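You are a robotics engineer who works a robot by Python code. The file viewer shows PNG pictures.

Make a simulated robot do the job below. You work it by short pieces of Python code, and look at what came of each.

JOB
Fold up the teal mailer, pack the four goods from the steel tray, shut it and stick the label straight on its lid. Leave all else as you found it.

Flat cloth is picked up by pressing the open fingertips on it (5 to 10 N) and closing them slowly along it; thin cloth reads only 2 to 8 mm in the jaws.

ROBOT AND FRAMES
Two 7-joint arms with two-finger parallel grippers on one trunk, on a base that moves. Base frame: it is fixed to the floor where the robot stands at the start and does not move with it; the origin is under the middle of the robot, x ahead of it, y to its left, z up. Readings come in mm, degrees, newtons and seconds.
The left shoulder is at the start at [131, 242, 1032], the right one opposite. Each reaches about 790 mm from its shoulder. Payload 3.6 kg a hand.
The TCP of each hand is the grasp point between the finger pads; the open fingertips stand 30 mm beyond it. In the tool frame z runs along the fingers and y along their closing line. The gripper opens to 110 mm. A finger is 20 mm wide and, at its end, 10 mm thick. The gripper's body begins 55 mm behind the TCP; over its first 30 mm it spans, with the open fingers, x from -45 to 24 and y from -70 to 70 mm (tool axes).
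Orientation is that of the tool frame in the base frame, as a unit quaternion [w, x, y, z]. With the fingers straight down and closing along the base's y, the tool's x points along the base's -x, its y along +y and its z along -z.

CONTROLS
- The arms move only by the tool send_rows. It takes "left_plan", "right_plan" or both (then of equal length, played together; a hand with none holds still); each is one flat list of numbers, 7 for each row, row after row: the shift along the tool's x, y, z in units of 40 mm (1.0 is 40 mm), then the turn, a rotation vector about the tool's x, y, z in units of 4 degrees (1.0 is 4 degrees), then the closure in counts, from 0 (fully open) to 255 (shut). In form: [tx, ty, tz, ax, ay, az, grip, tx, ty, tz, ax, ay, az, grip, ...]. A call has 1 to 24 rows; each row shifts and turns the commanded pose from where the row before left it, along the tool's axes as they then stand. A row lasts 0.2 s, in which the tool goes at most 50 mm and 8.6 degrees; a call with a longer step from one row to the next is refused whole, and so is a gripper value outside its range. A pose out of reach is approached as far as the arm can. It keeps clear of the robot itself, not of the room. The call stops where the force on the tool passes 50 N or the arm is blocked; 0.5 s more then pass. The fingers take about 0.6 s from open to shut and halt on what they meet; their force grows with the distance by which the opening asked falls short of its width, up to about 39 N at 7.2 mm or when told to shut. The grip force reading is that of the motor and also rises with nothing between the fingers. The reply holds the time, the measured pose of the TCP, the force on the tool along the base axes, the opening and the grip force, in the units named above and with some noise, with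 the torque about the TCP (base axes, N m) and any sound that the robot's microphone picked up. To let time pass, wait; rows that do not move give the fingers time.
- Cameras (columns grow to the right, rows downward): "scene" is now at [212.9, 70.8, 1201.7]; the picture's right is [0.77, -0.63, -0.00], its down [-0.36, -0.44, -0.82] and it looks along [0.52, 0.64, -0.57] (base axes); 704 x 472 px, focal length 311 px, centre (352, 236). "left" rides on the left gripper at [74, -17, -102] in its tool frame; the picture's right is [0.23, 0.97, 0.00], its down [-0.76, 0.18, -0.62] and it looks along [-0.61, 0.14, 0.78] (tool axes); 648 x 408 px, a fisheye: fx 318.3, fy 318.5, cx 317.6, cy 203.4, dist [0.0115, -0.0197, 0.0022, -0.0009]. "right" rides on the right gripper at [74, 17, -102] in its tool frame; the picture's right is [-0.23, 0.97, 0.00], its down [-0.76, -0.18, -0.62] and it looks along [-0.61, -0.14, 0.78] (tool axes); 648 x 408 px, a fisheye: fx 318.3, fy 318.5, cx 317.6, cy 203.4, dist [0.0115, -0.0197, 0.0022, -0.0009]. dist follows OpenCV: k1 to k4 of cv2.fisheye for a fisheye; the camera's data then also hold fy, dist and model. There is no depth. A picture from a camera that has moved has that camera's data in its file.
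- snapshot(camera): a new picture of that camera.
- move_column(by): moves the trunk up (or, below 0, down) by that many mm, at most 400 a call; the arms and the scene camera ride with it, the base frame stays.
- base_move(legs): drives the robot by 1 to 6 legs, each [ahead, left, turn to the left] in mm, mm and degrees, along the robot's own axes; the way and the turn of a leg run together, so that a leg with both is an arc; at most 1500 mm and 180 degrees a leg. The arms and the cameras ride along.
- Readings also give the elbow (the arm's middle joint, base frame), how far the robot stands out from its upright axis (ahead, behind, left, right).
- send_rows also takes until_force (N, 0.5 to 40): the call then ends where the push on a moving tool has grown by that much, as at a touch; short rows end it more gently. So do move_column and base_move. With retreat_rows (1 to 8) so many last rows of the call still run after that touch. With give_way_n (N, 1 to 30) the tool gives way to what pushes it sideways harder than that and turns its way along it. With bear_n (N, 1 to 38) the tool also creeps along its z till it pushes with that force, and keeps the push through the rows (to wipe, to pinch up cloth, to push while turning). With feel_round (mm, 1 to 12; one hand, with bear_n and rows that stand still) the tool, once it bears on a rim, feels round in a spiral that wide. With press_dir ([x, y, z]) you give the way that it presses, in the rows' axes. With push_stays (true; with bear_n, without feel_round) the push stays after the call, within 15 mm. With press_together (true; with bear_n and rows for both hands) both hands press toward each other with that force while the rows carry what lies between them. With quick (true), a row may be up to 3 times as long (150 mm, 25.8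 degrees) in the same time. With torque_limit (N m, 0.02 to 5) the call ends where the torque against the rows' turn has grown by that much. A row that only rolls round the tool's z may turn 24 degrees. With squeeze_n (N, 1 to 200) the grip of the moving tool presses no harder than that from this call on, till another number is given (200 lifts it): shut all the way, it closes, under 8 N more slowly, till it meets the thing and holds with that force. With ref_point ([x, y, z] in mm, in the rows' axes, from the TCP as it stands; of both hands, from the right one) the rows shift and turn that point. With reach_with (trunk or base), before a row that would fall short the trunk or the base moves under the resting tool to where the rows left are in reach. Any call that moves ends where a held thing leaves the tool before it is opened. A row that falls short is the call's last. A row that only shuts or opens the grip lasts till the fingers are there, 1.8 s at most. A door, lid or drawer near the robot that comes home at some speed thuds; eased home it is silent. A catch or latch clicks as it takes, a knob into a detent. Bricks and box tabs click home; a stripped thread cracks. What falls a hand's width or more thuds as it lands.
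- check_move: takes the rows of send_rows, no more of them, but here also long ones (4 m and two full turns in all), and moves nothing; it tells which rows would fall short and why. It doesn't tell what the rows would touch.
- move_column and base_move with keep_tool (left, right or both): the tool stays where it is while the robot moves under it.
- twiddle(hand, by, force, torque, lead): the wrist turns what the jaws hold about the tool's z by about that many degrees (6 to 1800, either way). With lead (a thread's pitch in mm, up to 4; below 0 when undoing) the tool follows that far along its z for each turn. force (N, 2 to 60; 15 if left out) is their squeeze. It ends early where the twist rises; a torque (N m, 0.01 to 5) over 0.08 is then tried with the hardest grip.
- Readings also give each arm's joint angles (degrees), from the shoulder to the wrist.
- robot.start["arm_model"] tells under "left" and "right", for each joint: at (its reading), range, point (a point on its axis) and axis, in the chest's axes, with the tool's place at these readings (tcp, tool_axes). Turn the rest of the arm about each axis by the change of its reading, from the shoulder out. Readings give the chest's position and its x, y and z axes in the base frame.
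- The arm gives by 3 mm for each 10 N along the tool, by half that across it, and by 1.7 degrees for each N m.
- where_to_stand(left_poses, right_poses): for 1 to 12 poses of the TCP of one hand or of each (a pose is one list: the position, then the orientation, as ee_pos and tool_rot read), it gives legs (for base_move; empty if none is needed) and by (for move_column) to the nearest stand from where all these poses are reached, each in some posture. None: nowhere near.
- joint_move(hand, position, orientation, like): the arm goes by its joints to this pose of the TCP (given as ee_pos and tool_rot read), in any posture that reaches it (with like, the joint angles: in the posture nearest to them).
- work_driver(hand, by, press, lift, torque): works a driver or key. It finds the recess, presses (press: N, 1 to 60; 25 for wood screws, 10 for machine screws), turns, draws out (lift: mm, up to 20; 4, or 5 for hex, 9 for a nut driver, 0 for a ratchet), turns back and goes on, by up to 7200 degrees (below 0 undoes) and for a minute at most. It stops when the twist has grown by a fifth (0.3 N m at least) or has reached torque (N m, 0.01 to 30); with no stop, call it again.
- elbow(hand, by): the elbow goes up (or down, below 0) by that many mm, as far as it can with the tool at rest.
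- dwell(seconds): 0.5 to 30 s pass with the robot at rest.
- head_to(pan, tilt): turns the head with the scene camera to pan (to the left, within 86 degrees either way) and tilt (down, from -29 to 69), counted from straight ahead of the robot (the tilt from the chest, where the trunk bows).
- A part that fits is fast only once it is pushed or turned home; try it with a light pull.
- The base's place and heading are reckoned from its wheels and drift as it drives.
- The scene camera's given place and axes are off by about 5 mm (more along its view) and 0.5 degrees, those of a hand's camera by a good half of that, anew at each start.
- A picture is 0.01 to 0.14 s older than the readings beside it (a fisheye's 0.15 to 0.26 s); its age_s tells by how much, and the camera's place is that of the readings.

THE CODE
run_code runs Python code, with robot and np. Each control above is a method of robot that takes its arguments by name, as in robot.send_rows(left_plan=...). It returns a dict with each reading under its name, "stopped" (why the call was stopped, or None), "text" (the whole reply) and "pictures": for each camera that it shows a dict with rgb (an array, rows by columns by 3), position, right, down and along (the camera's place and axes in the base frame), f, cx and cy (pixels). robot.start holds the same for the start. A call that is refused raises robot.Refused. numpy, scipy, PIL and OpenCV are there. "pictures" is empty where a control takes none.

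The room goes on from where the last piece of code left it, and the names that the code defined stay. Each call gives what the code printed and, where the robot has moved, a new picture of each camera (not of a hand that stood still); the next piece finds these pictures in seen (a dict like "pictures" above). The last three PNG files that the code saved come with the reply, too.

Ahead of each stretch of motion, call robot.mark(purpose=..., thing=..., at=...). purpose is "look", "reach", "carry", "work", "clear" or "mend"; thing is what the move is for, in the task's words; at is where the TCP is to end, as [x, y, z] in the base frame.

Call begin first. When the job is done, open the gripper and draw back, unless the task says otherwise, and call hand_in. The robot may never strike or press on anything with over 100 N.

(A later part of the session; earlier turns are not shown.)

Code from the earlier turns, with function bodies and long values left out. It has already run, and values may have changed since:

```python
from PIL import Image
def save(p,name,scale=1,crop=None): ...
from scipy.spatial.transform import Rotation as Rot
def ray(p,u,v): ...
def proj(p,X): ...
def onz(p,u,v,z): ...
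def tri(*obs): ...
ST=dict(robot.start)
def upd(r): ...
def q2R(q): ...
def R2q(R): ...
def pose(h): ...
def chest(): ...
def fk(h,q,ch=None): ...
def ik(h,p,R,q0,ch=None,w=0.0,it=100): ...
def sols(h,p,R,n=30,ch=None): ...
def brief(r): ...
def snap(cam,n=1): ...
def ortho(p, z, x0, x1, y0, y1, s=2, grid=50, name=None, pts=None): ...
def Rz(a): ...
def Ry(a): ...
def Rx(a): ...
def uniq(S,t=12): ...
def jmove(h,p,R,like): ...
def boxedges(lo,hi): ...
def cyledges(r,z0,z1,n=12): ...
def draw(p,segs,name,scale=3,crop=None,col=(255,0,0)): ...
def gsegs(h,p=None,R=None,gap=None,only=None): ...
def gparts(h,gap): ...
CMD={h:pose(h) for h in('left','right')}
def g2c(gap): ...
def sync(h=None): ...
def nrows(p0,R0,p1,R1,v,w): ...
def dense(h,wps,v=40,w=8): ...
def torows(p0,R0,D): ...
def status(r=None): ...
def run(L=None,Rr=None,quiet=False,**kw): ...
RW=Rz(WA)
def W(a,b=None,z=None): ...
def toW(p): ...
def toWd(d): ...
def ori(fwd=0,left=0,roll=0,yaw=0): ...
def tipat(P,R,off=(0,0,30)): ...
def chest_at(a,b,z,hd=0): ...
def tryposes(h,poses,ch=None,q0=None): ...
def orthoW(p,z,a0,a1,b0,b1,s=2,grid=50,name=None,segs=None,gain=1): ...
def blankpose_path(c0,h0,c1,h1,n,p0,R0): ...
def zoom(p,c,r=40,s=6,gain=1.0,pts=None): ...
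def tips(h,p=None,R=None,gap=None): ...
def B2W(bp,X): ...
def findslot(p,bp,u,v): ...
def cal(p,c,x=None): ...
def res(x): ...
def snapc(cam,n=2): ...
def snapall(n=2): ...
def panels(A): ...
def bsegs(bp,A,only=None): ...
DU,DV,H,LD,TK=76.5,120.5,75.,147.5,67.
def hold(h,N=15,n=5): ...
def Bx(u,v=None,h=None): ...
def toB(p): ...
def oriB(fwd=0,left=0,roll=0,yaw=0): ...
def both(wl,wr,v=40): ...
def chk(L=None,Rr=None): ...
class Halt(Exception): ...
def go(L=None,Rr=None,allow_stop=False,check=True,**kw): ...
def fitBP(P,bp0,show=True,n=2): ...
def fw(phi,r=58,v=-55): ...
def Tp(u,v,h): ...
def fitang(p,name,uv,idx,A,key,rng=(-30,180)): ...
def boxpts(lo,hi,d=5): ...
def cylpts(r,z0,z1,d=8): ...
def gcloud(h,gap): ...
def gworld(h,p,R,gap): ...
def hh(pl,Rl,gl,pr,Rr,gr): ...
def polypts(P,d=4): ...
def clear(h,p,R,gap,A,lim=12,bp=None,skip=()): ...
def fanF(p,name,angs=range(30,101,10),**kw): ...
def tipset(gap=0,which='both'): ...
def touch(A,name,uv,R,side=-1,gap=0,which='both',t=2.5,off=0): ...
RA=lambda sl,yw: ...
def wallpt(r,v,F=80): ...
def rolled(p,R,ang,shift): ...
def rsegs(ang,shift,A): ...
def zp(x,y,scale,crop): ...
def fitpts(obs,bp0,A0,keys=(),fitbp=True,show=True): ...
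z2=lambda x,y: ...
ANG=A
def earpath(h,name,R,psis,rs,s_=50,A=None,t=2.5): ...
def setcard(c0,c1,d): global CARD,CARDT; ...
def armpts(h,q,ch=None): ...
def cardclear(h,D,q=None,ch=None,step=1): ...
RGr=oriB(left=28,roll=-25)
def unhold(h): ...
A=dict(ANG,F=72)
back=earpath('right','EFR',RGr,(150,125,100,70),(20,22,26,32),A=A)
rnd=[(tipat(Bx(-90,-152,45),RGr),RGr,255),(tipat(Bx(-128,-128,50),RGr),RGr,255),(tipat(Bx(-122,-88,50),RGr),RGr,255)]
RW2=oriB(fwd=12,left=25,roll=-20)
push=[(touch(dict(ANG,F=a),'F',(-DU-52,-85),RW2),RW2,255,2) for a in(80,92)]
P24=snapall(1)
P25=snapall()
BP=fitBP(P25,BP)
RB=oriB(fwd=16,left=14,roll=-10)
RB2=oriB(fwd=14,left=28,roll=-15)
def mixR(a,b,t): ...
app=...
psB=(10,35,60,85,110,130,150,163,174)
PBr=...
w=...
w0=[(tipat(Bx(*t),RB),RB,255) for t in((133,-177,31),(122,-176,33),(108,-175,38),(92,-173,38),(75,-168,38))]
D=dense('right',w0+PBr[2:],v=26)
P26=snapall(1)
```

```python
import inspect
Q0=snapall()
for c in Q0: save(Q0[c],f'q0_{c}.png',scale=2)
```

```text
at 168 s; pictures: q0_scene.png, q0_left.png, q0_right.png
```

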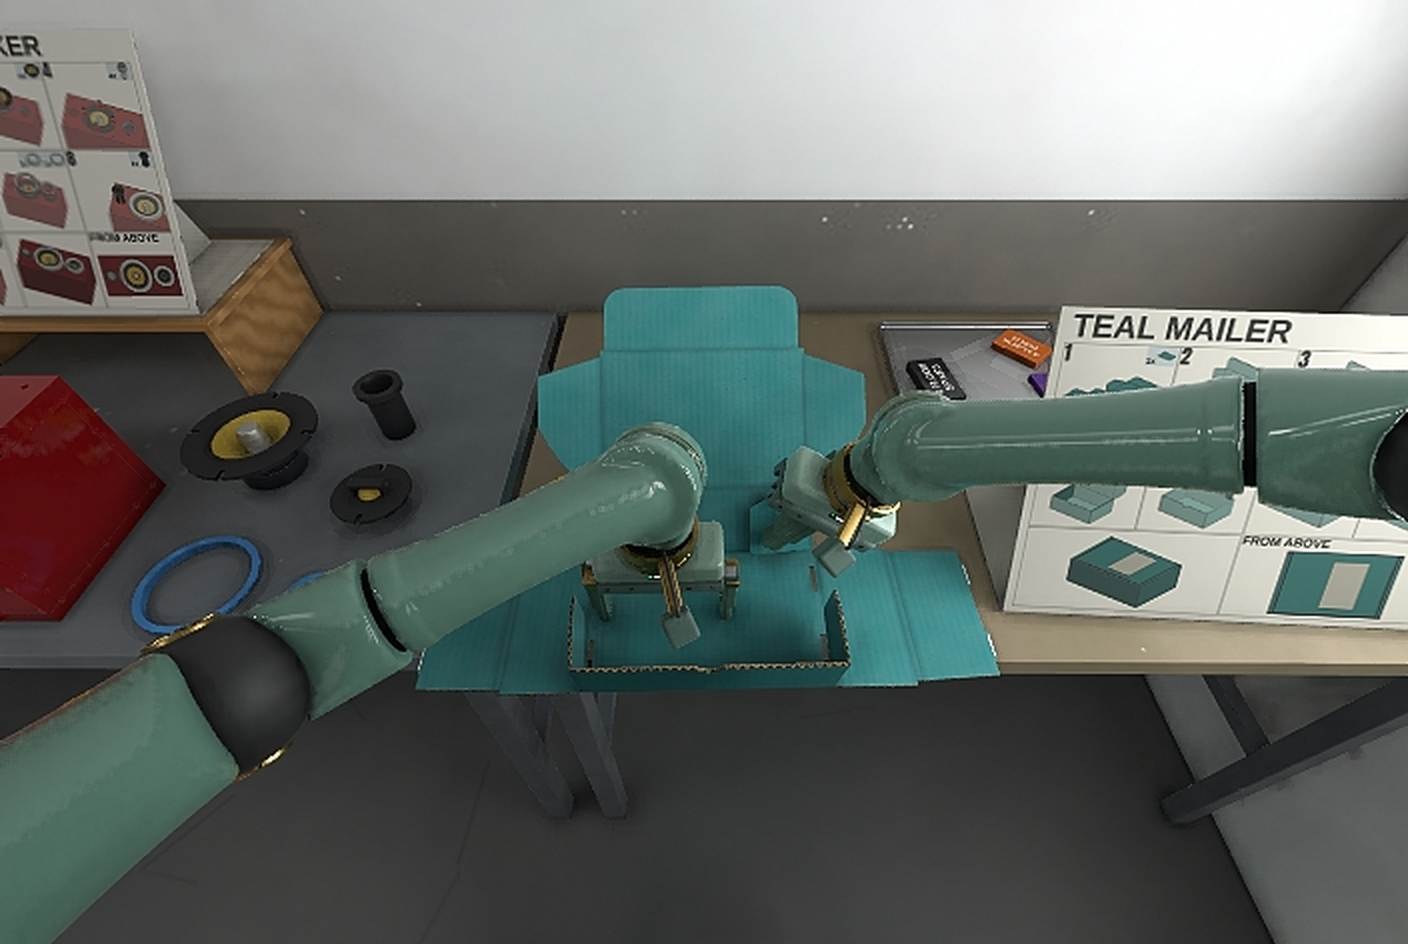

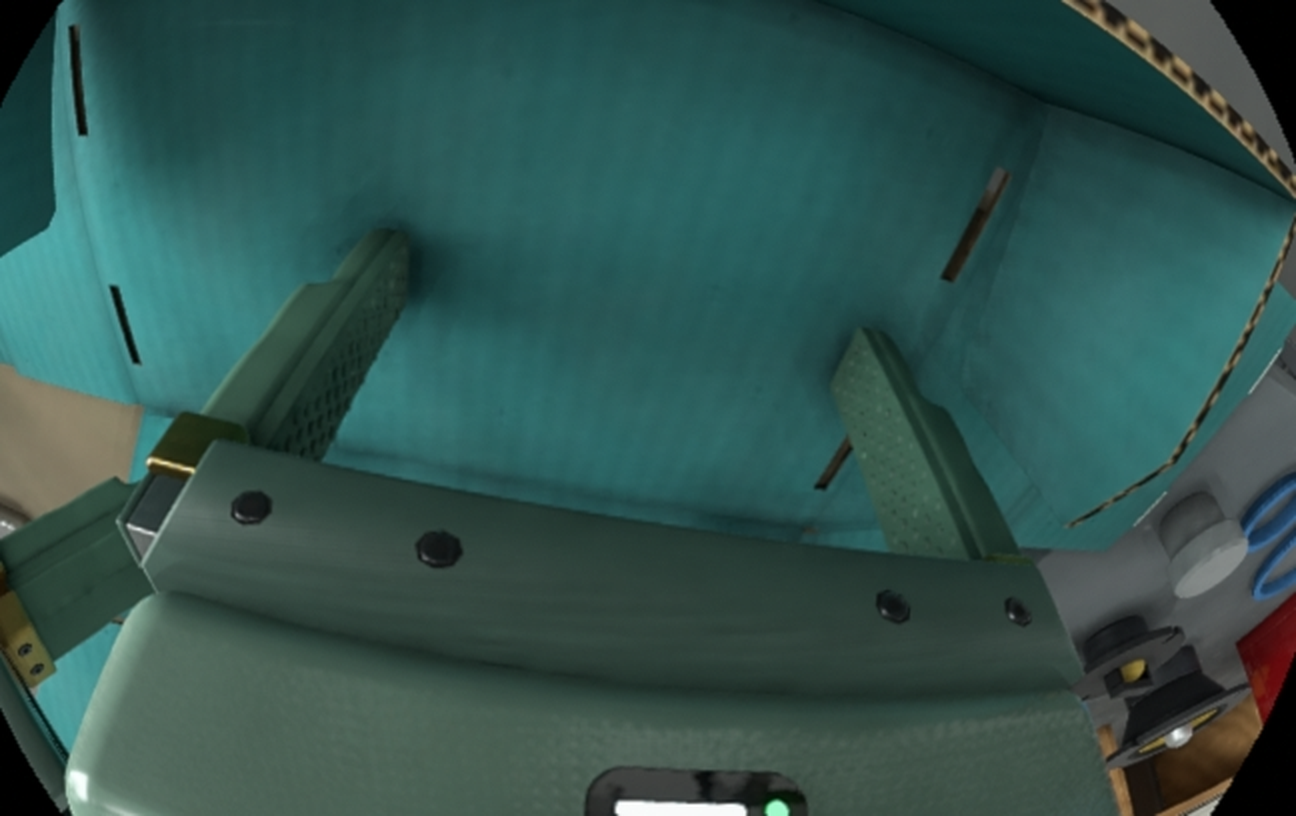

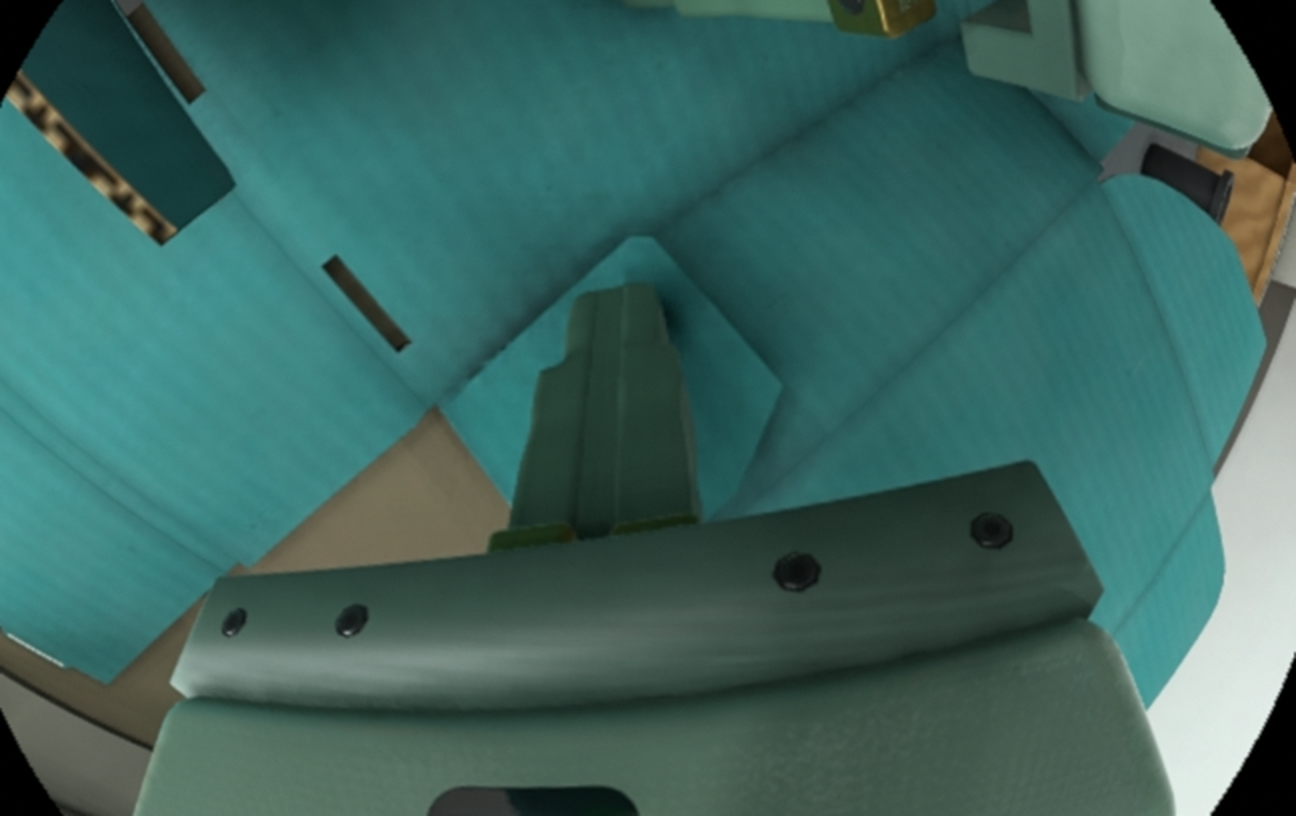

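```python
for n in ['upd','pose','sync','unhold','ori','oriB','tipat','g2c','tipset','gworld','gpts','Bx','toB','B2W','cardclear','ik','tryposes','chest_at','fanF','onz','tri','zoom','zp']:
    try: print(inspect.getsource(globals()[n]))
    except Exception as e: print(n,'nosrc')
status()
print(ST.keys())
```

```text
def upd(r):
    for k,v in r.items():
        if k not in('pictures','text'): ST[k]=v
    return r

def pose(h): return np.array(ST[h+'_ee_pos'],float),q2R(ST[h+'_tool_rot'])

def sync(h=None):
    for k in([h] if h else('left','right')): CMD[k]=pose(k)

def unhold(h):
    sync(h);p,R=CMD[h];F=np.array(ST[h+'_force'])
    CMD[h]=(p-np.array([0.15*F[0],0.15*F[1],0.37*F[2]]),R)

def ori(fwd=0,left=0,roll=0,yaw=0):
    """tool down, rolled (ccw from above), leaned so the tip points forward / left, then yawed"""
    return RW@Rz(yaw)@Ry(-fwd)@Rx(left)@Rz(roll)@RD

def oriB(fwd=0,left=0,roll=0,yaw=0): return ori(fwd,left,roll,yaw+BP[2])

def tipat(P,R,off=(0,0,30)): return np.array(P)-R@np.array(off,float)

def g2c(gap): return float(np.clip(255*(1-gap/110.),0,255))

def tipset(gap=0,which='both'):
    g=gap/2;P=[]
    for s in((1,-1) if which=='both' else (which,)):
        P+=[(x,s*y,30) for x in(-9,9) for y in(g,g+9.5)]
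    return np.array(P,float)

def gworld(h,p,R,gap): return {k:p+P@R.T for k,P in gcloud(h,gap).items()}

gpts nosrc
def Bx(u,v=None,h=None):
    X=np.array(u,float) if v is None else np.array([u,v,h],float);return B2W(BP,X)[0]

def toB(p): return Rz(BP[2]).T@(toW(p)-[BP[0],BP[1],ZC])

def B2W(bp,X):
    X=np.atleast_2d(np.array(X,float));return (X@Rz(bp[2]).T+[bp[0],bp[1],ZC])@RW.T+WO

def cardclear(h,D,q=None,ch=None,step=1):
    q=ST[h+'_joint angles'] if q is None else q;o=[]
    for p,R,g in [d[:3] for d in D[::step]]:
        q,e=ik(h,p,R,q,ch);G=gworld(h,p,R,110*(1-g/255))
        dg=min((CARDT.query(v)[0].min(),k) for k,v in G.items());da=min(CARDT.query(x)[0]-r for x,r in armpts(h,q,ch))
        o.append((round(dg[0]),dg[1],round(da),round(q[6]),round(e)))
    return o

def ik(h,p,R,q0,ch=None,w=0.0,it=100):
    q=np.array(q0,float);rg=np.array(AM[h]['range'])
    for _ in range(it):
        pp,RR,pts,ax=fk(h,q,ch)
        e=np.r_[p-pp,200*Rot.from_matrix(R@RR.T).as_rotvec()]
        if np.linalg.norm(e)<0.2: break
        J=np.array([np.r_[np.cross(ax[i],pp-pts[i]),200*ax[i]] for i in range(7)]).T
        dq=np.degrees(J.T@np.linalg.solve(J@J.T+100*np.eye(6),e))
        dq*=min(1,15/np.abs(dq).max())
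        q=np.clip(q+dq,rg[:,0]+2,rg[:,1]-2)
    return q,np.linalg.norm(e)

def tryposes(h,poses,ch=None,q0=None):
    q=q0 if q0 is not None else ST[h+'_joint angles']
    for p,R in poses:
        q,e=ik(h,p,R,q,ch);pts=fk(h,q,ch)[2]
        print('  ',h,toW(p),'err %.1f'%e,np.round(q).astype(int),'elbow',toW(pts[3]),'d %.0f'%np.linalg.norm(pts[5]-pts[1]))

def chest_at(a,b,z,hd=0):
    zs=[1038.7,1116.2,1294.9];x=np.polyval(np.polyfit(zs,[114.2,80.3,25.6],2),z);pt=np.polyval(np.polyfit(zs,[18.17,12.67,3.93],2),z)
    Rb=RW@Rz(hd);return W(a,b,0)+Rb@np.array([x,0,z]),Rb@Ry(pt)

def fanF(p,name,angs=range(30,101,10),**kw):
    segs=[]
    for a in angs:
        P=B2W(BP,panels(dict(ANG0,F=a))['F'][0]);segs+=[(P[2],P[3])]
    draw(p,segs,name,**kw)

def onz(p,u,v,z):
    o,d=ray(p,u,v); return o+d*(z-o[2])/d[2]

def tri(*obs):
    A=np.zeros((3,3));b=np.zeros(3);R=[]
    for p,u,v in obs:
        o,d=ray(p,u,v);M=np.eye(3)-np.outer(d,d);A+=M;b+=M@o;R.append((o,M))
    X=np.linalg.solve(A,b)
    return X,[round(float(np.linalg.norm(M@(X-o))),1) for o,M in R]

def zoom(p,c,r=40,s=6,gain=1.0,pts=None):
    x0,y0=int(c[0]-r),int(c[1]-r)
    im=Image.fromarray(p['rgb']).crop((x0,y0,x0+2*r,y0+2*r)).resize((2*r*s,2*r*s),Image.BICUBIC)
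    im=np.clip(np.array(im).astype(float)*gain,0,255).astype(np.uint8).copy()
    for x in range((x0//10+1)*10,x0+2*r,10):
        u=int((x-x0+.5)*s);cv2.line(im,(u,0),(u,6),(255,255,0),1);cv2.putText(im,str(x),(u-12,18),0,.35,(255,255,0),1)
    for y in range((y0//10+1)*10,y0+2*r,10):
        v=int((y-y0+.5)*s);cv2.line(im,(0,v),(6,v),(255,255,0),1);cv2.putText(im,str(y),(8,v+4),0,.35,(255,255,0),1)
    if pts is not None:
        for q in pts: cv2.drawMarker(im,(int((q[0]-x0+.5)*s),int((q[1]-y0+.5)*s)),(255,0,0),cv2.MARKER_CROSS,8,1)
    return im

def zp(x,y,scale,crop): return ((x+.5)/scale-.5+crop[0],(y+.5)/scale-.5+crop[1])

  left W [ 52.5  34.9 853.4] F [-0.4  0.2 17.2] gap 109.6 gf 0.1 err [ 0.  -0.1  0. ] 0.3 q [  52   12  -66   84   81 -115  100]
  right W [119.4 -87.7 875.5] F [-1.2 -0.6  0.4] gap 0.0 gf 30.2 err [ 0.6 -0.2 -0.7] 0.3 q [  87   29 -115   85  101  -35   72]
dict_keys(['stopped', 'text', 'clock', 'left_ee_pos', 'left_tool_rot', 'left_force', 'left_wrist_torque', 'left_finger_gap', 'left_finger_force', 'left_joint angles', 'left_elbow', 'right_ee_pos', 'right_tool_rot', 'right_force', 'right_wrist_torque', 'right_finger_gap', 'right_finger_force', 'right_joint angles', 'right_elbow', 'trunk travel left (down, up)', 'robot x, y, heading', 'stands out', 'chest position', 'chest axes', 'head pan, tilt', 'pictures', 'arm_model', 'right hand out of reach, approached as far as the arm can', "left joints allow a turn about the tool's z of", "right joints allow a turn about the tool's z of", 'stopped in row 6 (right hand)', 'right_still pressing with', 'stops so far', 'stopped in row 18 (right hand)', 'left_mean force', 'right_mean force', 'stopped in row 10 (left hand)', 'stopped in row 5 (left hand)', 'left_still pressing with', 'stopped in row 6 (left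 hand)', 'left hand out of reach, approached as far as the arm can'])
at 168 s; pictures: none, as the robot has not moved
```

```python
pR,RR=pose('right');tip=toB(pR+RR@[0,0,30]);print('tip',tip)
A=dict(ANG,EBR=168);_,Rp,tp=panels(A)['EBR'];print('flat',Rp.T@(tip-tp)-[DU,-118,0])
def rotB(p,R,dang):
    """rotate a pose about the back wall's hinge by dang (raising)"""
    ax=RW@Rz(BP[2])@np.array([0,-1.,0]);Q=Rot.from_rotvec(ax*np.radians(dang)).as_matrix();o=Bx(DU,0,0)
    return o+Q@(p-o),Q@R
Rf=oriB(fwd=10);pf=tipat(Bx(36,-119.3,1.8),Rf)
B0=61
p0,R0=rotB(pf,Rf,B0-86);print(toB(p0+R0@[0,0,30]))
ph=p0-R0@[0,0,85]
A1=dict(ANG,EBR=88)
for nm,p,R,g,A_ in(('hover',ph,R0,36,A1),('pinch',p0,R0,36,A1),('end',pf,Rf,2,dict(A1,B=86))):
    print(nm,toB(p),clear('right',p,R,g,A_,lim=16),hh(*pose('left'),110,p,R,g))
tryposes('right',[(ph,R0),(p0,R0),(pf,Rf)])
wp=earpath('right','EBR',RR,(150,125,105),(42,50,62),s_=52)
for w in wp: print(toB(w[0]+RR@[0,0,30]))
D=dense('right',wp+[(wp[-1][0]+[0,0,35],mixR(RR,R0,.35),255),(ph,R0,g2c(36)),(p0,R0,g2c(36))])
print(len(D),chk(None,D));print(cardclear('right',D))
```

```text
tip [ 74.5 -67.5  25.7]
flat [ 21.5 -52.3  -3.4]
[  40.6 -119.3   18.7]
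hover [  70.3 -119.3  129.8] [] (np.float64(77.1), 'body', 'f+')
pinch [  48.3 -119.3   47.7] ['body/EBR 12'] (np.float64(48.2), 'body', 'body')
end [  30.8 -119.3   31.3] ['f+/base 1', 'f-/base 1', 'f+/EBR 1', 'f-/EBR 0', 'body/EBR 12', 'f+/SR 2', 'f-/SR 1'] (np.float64(37.7), 'f-', 'body')
   right [ 122.3 -125.4  953.8] err 0.1 [  98   13 -119   60  146  -94   67] elbow [ -42.8 -289.2 1240.8] d 549
   right [ 100.3 -125.8  871.7] err 0.0 [  90   12 -121   60  137  -84   65] elbow [ -46.  -286.7 1194.3] d 550
   right [  82.8 -126.2  855.3] err 0.0 [  98   18 -133   90   94  -53   93] elbow [ -48.8 -320.3 1233.8] d 465
[ 66.  -78.3  53.8]
[ 58.  -97.1  67.4]
[  60.3 -114.4   79.9]
12 True
[(119, 'body', 123, 75, 0), (107, 'body', 116, 75, 0), (96, 'body', 105, 71, 0), (104, 'body', 115, 71, 0), (114, 'body', 125, 70, 0), (118, 'body', 129, 69, 0), (124, 'body', 136, 68, 0), (132, 'body', 144, 68, 0), (140, 'body', 152, 67, 0), (138, 'body', 146, 66, 0), (137, 'body', 141, 65, 0), (136, 'body', 136, 64, 0)]
at 168 s; pictures: scene
```

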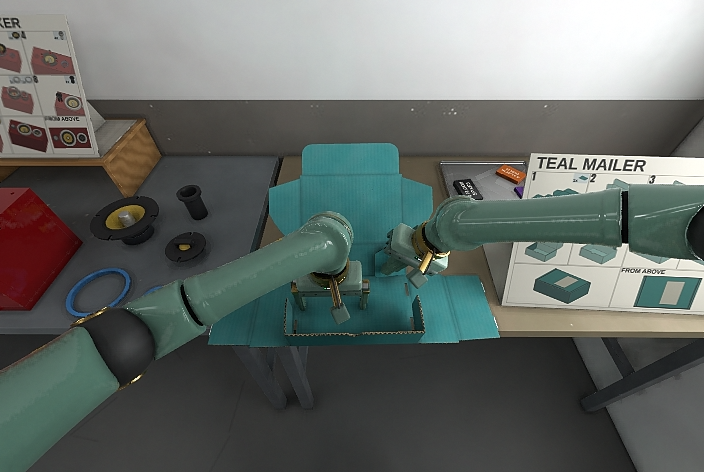

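```python
robot.mark(purpose='reach',thing='right rear ear of the teal mailer',at=[float(a) for a in p0])
wp=earpath('right','EBR',RR,(148,122,98),(34,46,62),s_=52)
D=dense('right',wp+[(Bx(62,-125,122),mixR(RR,R0,.45),g2c(20)),(ph,R0,g2c(40))],v=30)
go(None,D)
Q1=snapall()
ANG['EBR']=88
draw(Q1['right'],bsegs(BP,ANG),'q1r.png',scale=2)
draw(Q1['scene'],bsegs(BP,ANG),'q1s.png',scale=4,crop=(200,130,520,360))
```

```text
t=170.5 stopped: None | right joints allow a turn about the tool's z of: [110.0, -280.0] ; stops so far: 1
  left W [ 52.5  34.9 853.4] F [ 0.6  2.3 17.1] gap 109.6 gf 0.1 err [ 0.  -0.1  0. ] 0.3 q [  52   12  -66   84   81 -115  100]
  right W [ 120.9 -126.3  952.7] F [ 0.  -0.2  0.2] gap 39.6 gf 0.1 err [-1.5 -0.9 -1.1] 0.3 q [  97   13 -116   60  144  -96   69]
at 170 s; pictures: scene, right, q1r.png, q1s.png
```

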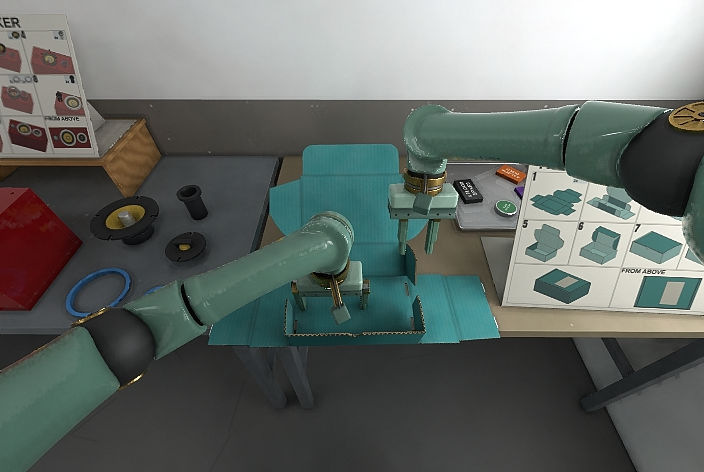

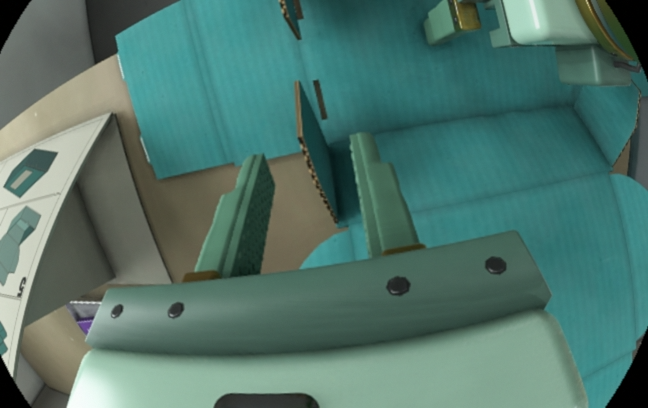

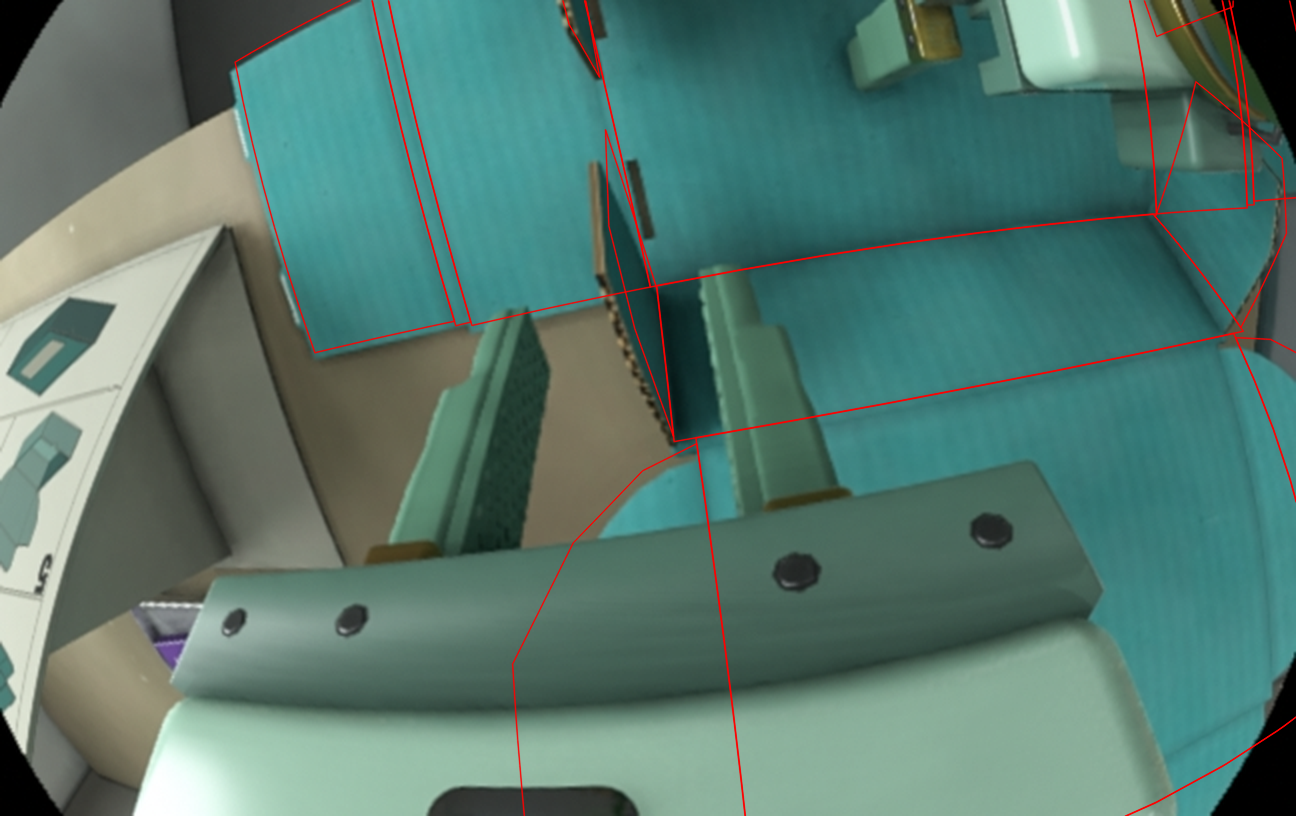

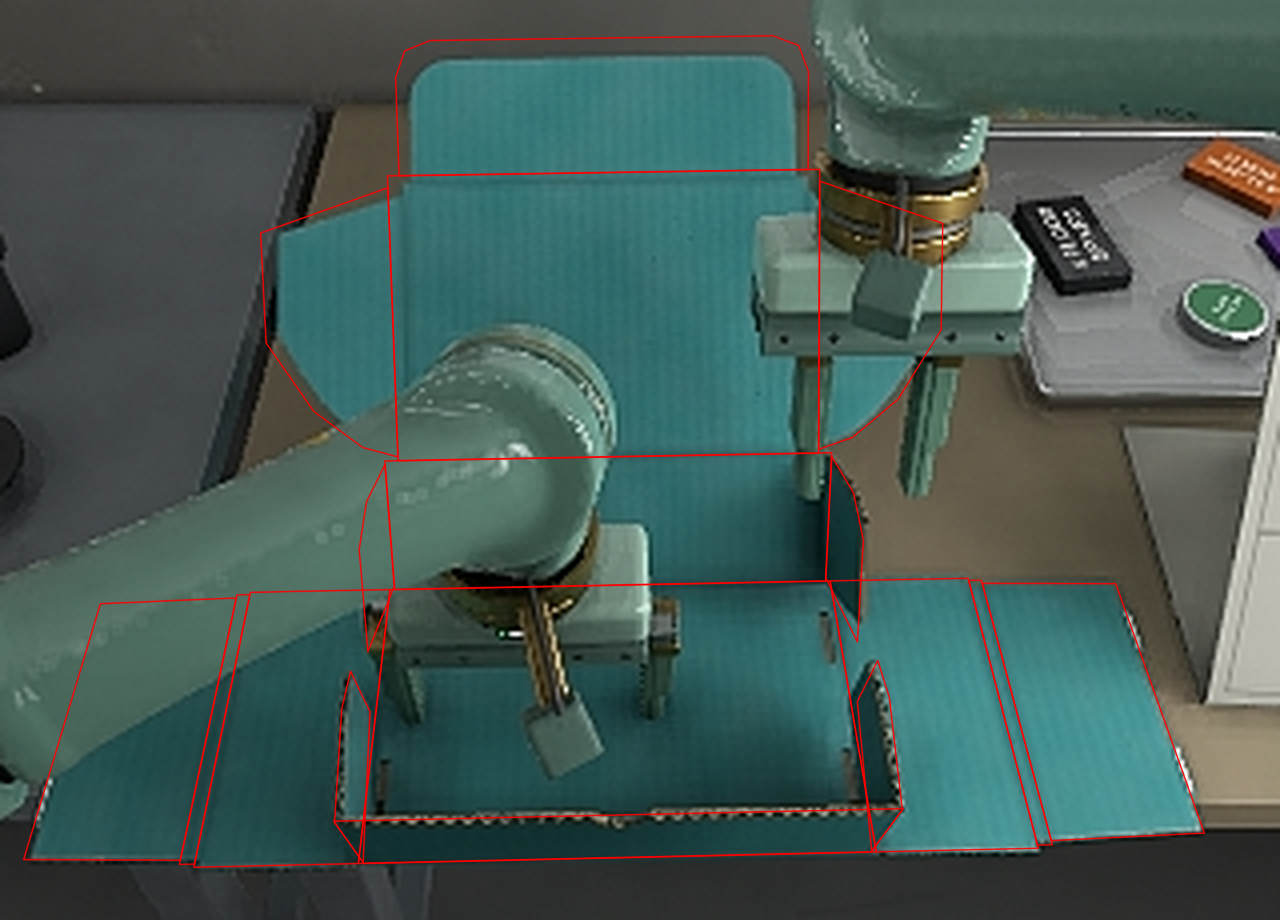

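```python
a=zoom(Q1['right'],(320,155),r=85,s=6,gain=1.3);Image.fromarray(a).save('z1.png')
a=zoom(Q1['scene'],(410,265),r=30,s=14,gain=1.3);Image.fromarray(a).save('z2.png')
a=zoom(Q1['right'],(600,130),r=50,s=9,gain=1.3);Image.fromarray(a).save('z3.png')
```

```text
at 170 s; pictures: z1.png, z2.png, z3.png
```

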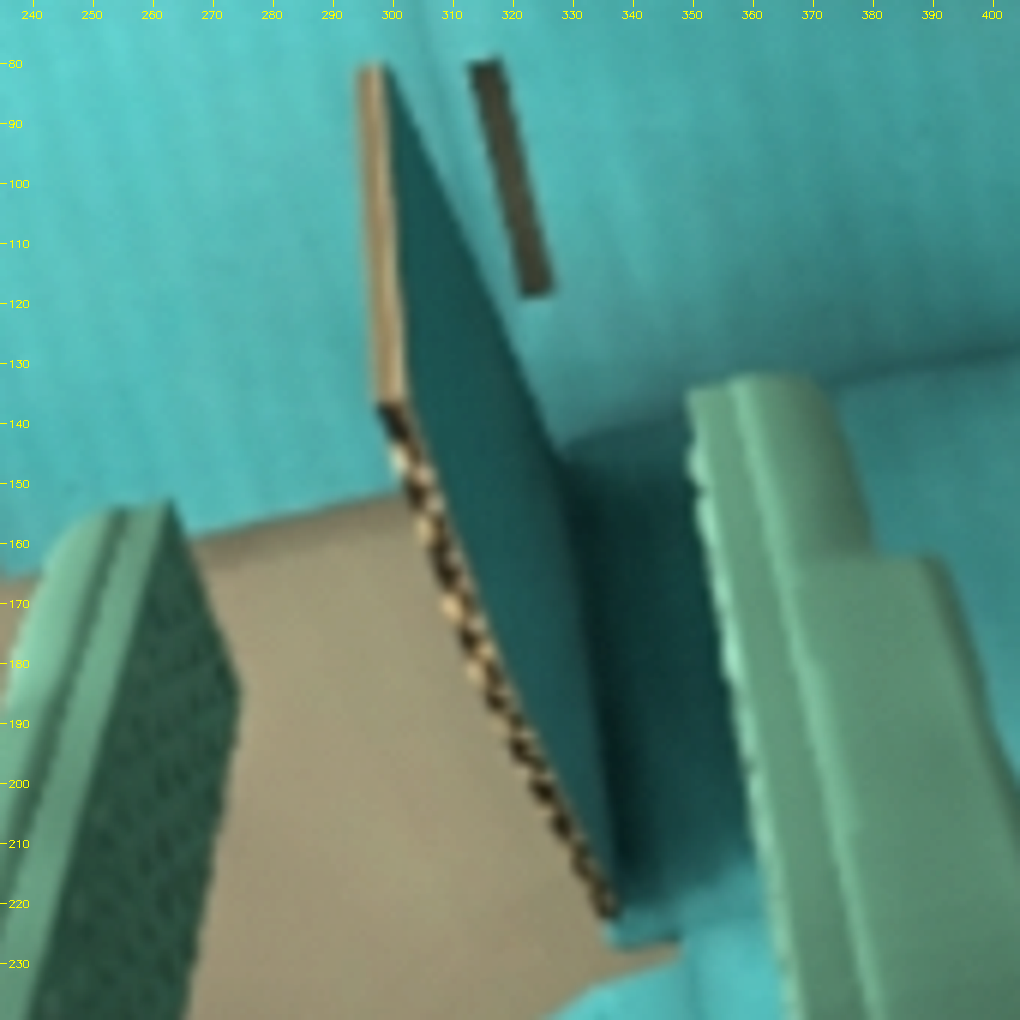

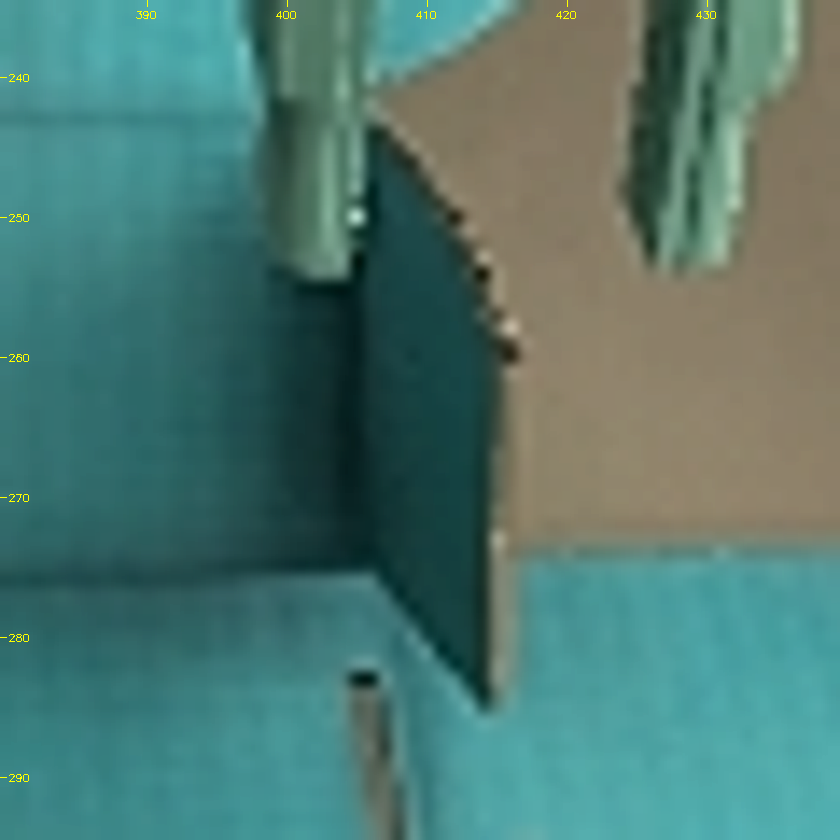

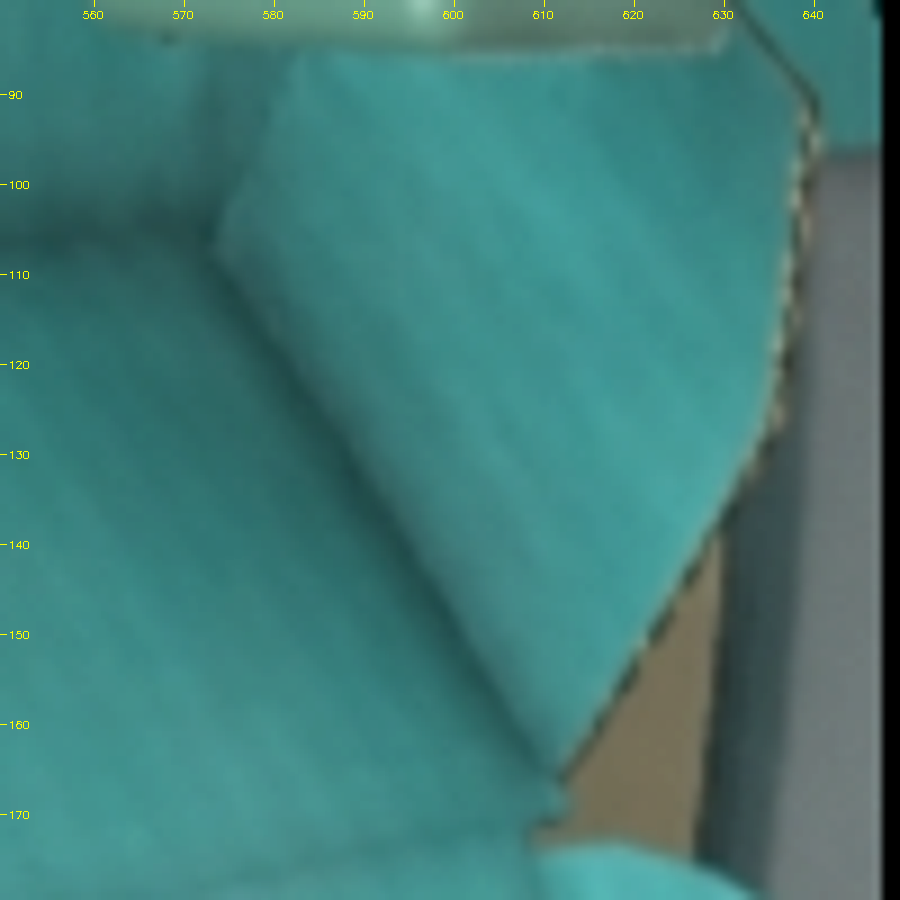

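```python
BP=fitBP(Q1,BP)
for nm,a,b in(('far bottom',(299,80.5),(414.4,285)),('far top',(302,136),(415.3,260.5)),('hinge top',(338,222),(406,243.3)),('hinge bottom',(328,146),(406.3,275.3))):
    X,e=tri((Q1['right'],*a),(Q1['scene'],*b));x=toB(X);print(nm,x.round(1),e,'r,ang',np.hypot(x[0]-DU,x[2]).round(1),np.degrees(np.arctan2(x[2],x[0]-DU)).round(1))
def onv(p,px,v):
    o,d=ray(p,*px);o=toB(o);d=toB(ray(p,*px)[0]+d*100)-o;return (o+d*(v-o[1])/d[1]).round(1)
for px in((573,107),(611,166),(609,171),(635,127),(638,92)): print(px,onv(Q1['right'],px,117))
# lid
cr=(200,130,520,360)
obs=[(Q1['scene'],'L',(DU+H+LD,111),zp(403,180,4,cr)),(Q1['scene'],'L',(DU+H+LD,-111),zp(806,174,4,cr)),(Q1['scene'],'T',(DU+H+LD+TK,0),zp(600,57,4,cr)),(Q1['scene'],'B',(DU+H,0),zp(607,459,4,cr)),(Q1['right'],'B',(DU+H,111),(609,171)),(Q1['right'],'B',(DU+H,-111),(350,222.5))]
_,A=fitpts(obs,BP,ANG,keys=('B','L','T'),fitbp=False)
```

```text
BP [49.7 -8.6  1.4] [('scene', 3), ('left', 0), ('left', 1), ('left', 2), ('left', 3), ('right', 3)] 2.2
far bottom [  23.9 -122.9   38.7] [0.9, 0.9] r,ang 65.2 143.7
far top [  53.2 -123.2   80.5] [0.9, 0.9] r,ang 83.8 106.2
hinge top [ 118.7 -117.2   55.8] [0.6, 0.6] r,ang 69.9 52.9
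hinge bottom [  80.3 -119.1   -8.2] [0.8, 0.8] r,ang 9.1 -65.1
(573, 107) [ 77.8 117.   -3. ]
(611, 166) [117.8 117.   54. ]
(609, 171) [122.9 117.   52. ]
(635, 127) [ 78.4 117.   80.7]
(638, 92) [ 51.7 117.   84.4]
fit [ 49.7  -8.6   1.4  55.5 -16.9   1.1] ('B', 'L', 'T') res 3.5
at 170 s; pictures: none, as the robot has not moved
```

```python
ANG.update(B=55.5,L=-17,EBR=85,EBL=86)
Rf=oriB(fwd=12);pf=tipat(Bx(37,-119.0,2.0),Rf)
p0,R0=rotB(pf,Rf,55.5-84.5)
print(toB(p0+R0@[0,0,30]),clear('right',p0,R0,30,ANG,lim=12))
robot.mark(purpose='reach',thing='right rear ear of the teal mailer',at=[float(a) for a in p0])
D=dense('right',[(p0-R0@[0,0,25],R0,g2c(34)),(p0,R0,g2c(24),2),(p0,R0,255,1)],v=30)
go(None,D)
```

```text
[  42.9 -119.    20.9] ['f-/EBR 10', 'body/EBR 12']
t=172.2 stopped: None | right joints allow a turn about the tool's z of: [120.0, -250.0] ; stops so far: 1
  left W [ 52.6  34.5 853.4] F [-0.8  2.2 19.6] gap 110.0 gf 0.0 err [ 0.1 -0.5  0. ] 0.4 q [  52   12  -66   84   81 -115  100]
  right W [ 102.4 -125.4  873.1] F [ 0.8  2.5 -0.4] gap 2.2 gf 38.8 err [-2.   0.8 -0.5] 0.2 q [  87   12 -116   56  138  -90   65]
at 172 s; pictures: scene, right
```

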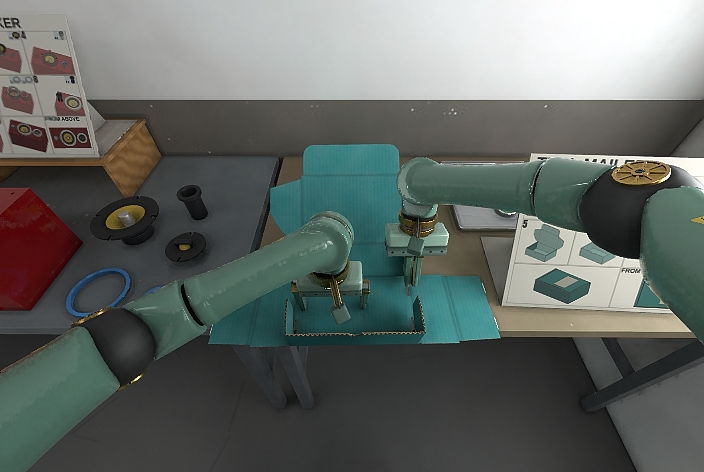

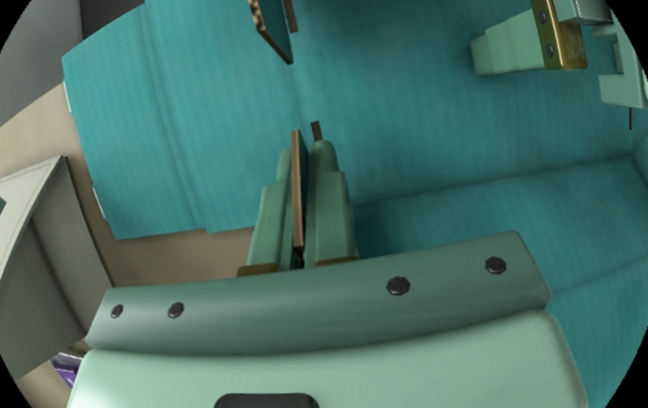

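```python
pc,Rc=CMD['right'];pm=pose('right')[0];pc2=(pc+pm)/2
wps=[]
for d in np.linspace(0,29,7)[1:]:
    p,R=rotB(pc2,Rc,d);wps.append((p,R,255))
low=(toB(wps[-1][0])+ (tipset(2)@(RW@Rz(BP[2])).T.dot(wps[-1][1]).T))[:,2].min();print('lowest',low, toB(wps[-1][0]+wps[-1][1]@[0,0,30]))
robot.mark(purpose='work',thing='back wall of the teal mailer',at=[float(a) for a in wps[-1][0]])
go(None,dense('right',wps,v=20))
```

```text
lowest -0.5554689488564684 [  36.3 -118.6    1.3]
t=173.8 stopped: None | right joints allow a turn about the tool's z of: [70.0, -260.0] ; stops so far: 1
  left W [ 52.6  34.9 852.7] F [-0.8 -1.  18. ] gap 110.0 gf 0.0 err [ 0.1 -0.1 -0.7] 0.3 q [  52   12  -66   85   81 -115  100]
  right W [  81.6 -126.1  855. ] F [0.9 2.8 0.2] gap 2.2 gf 39.5 err [-1.1  0.2  0.3] 1.1 q [  93   22 -124   92   88  -60   94]
at 174 s; pictures: scene, right
```

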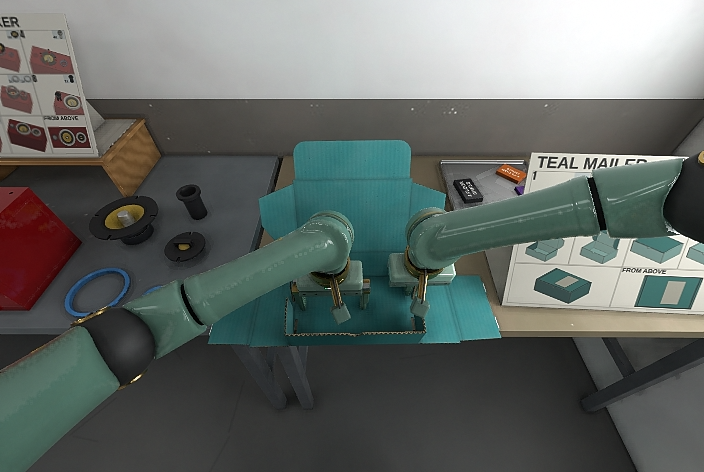

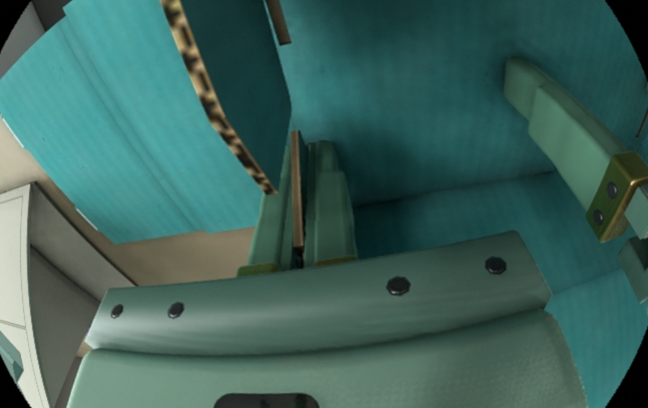

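```python
robot.mark(purpose='work',thing='hold the teal mailer down',at=[float(a) for a in CMD['right'][0]])
r=hold('right',20,n=5);status(r)
Q2=snapall()
BP=fitBP(Q2,BP)
ANG.update(B=85,EBR=90)
draw(Q2['scene'],bsegs(BP,ANG),'q2s.png',scale=4,crop=(190,130,510,360))
draw(Q2['left'],bsegs(BP,ANG),'q2l.png',scale=2)
draw(Q2['right'],bsegs(BP,ANG),'q2r.png',scale=2)
```

```text
t=175.0 stopped: None | right joints allow a turn about the tool's z of: [70.0, -260.0] ; stops so far: 1
  left W [ 52.5  34.9 852.7] F [ 3.3 -1.8 18.2] gap 110.0 gf 0.1 err [ 0.  -0.1 -0.7] 0.6 q [  52   12  -66   85   81 -115  100]
  right W [  81.5 -126.   854.7] F [-0.7 -0.3 18.7] gap 2.2 gf 39.0 err [0. 0. 0.] 0.7 q [  93   22 -124   92   88  -60   95]
BP [48.8 -9.3  0.7] [('left', 0), ('left', 1), ('left', 2)] 2.2
at 175 s; pictures: scene, q2s.png, q2l.png, q2r.png
```

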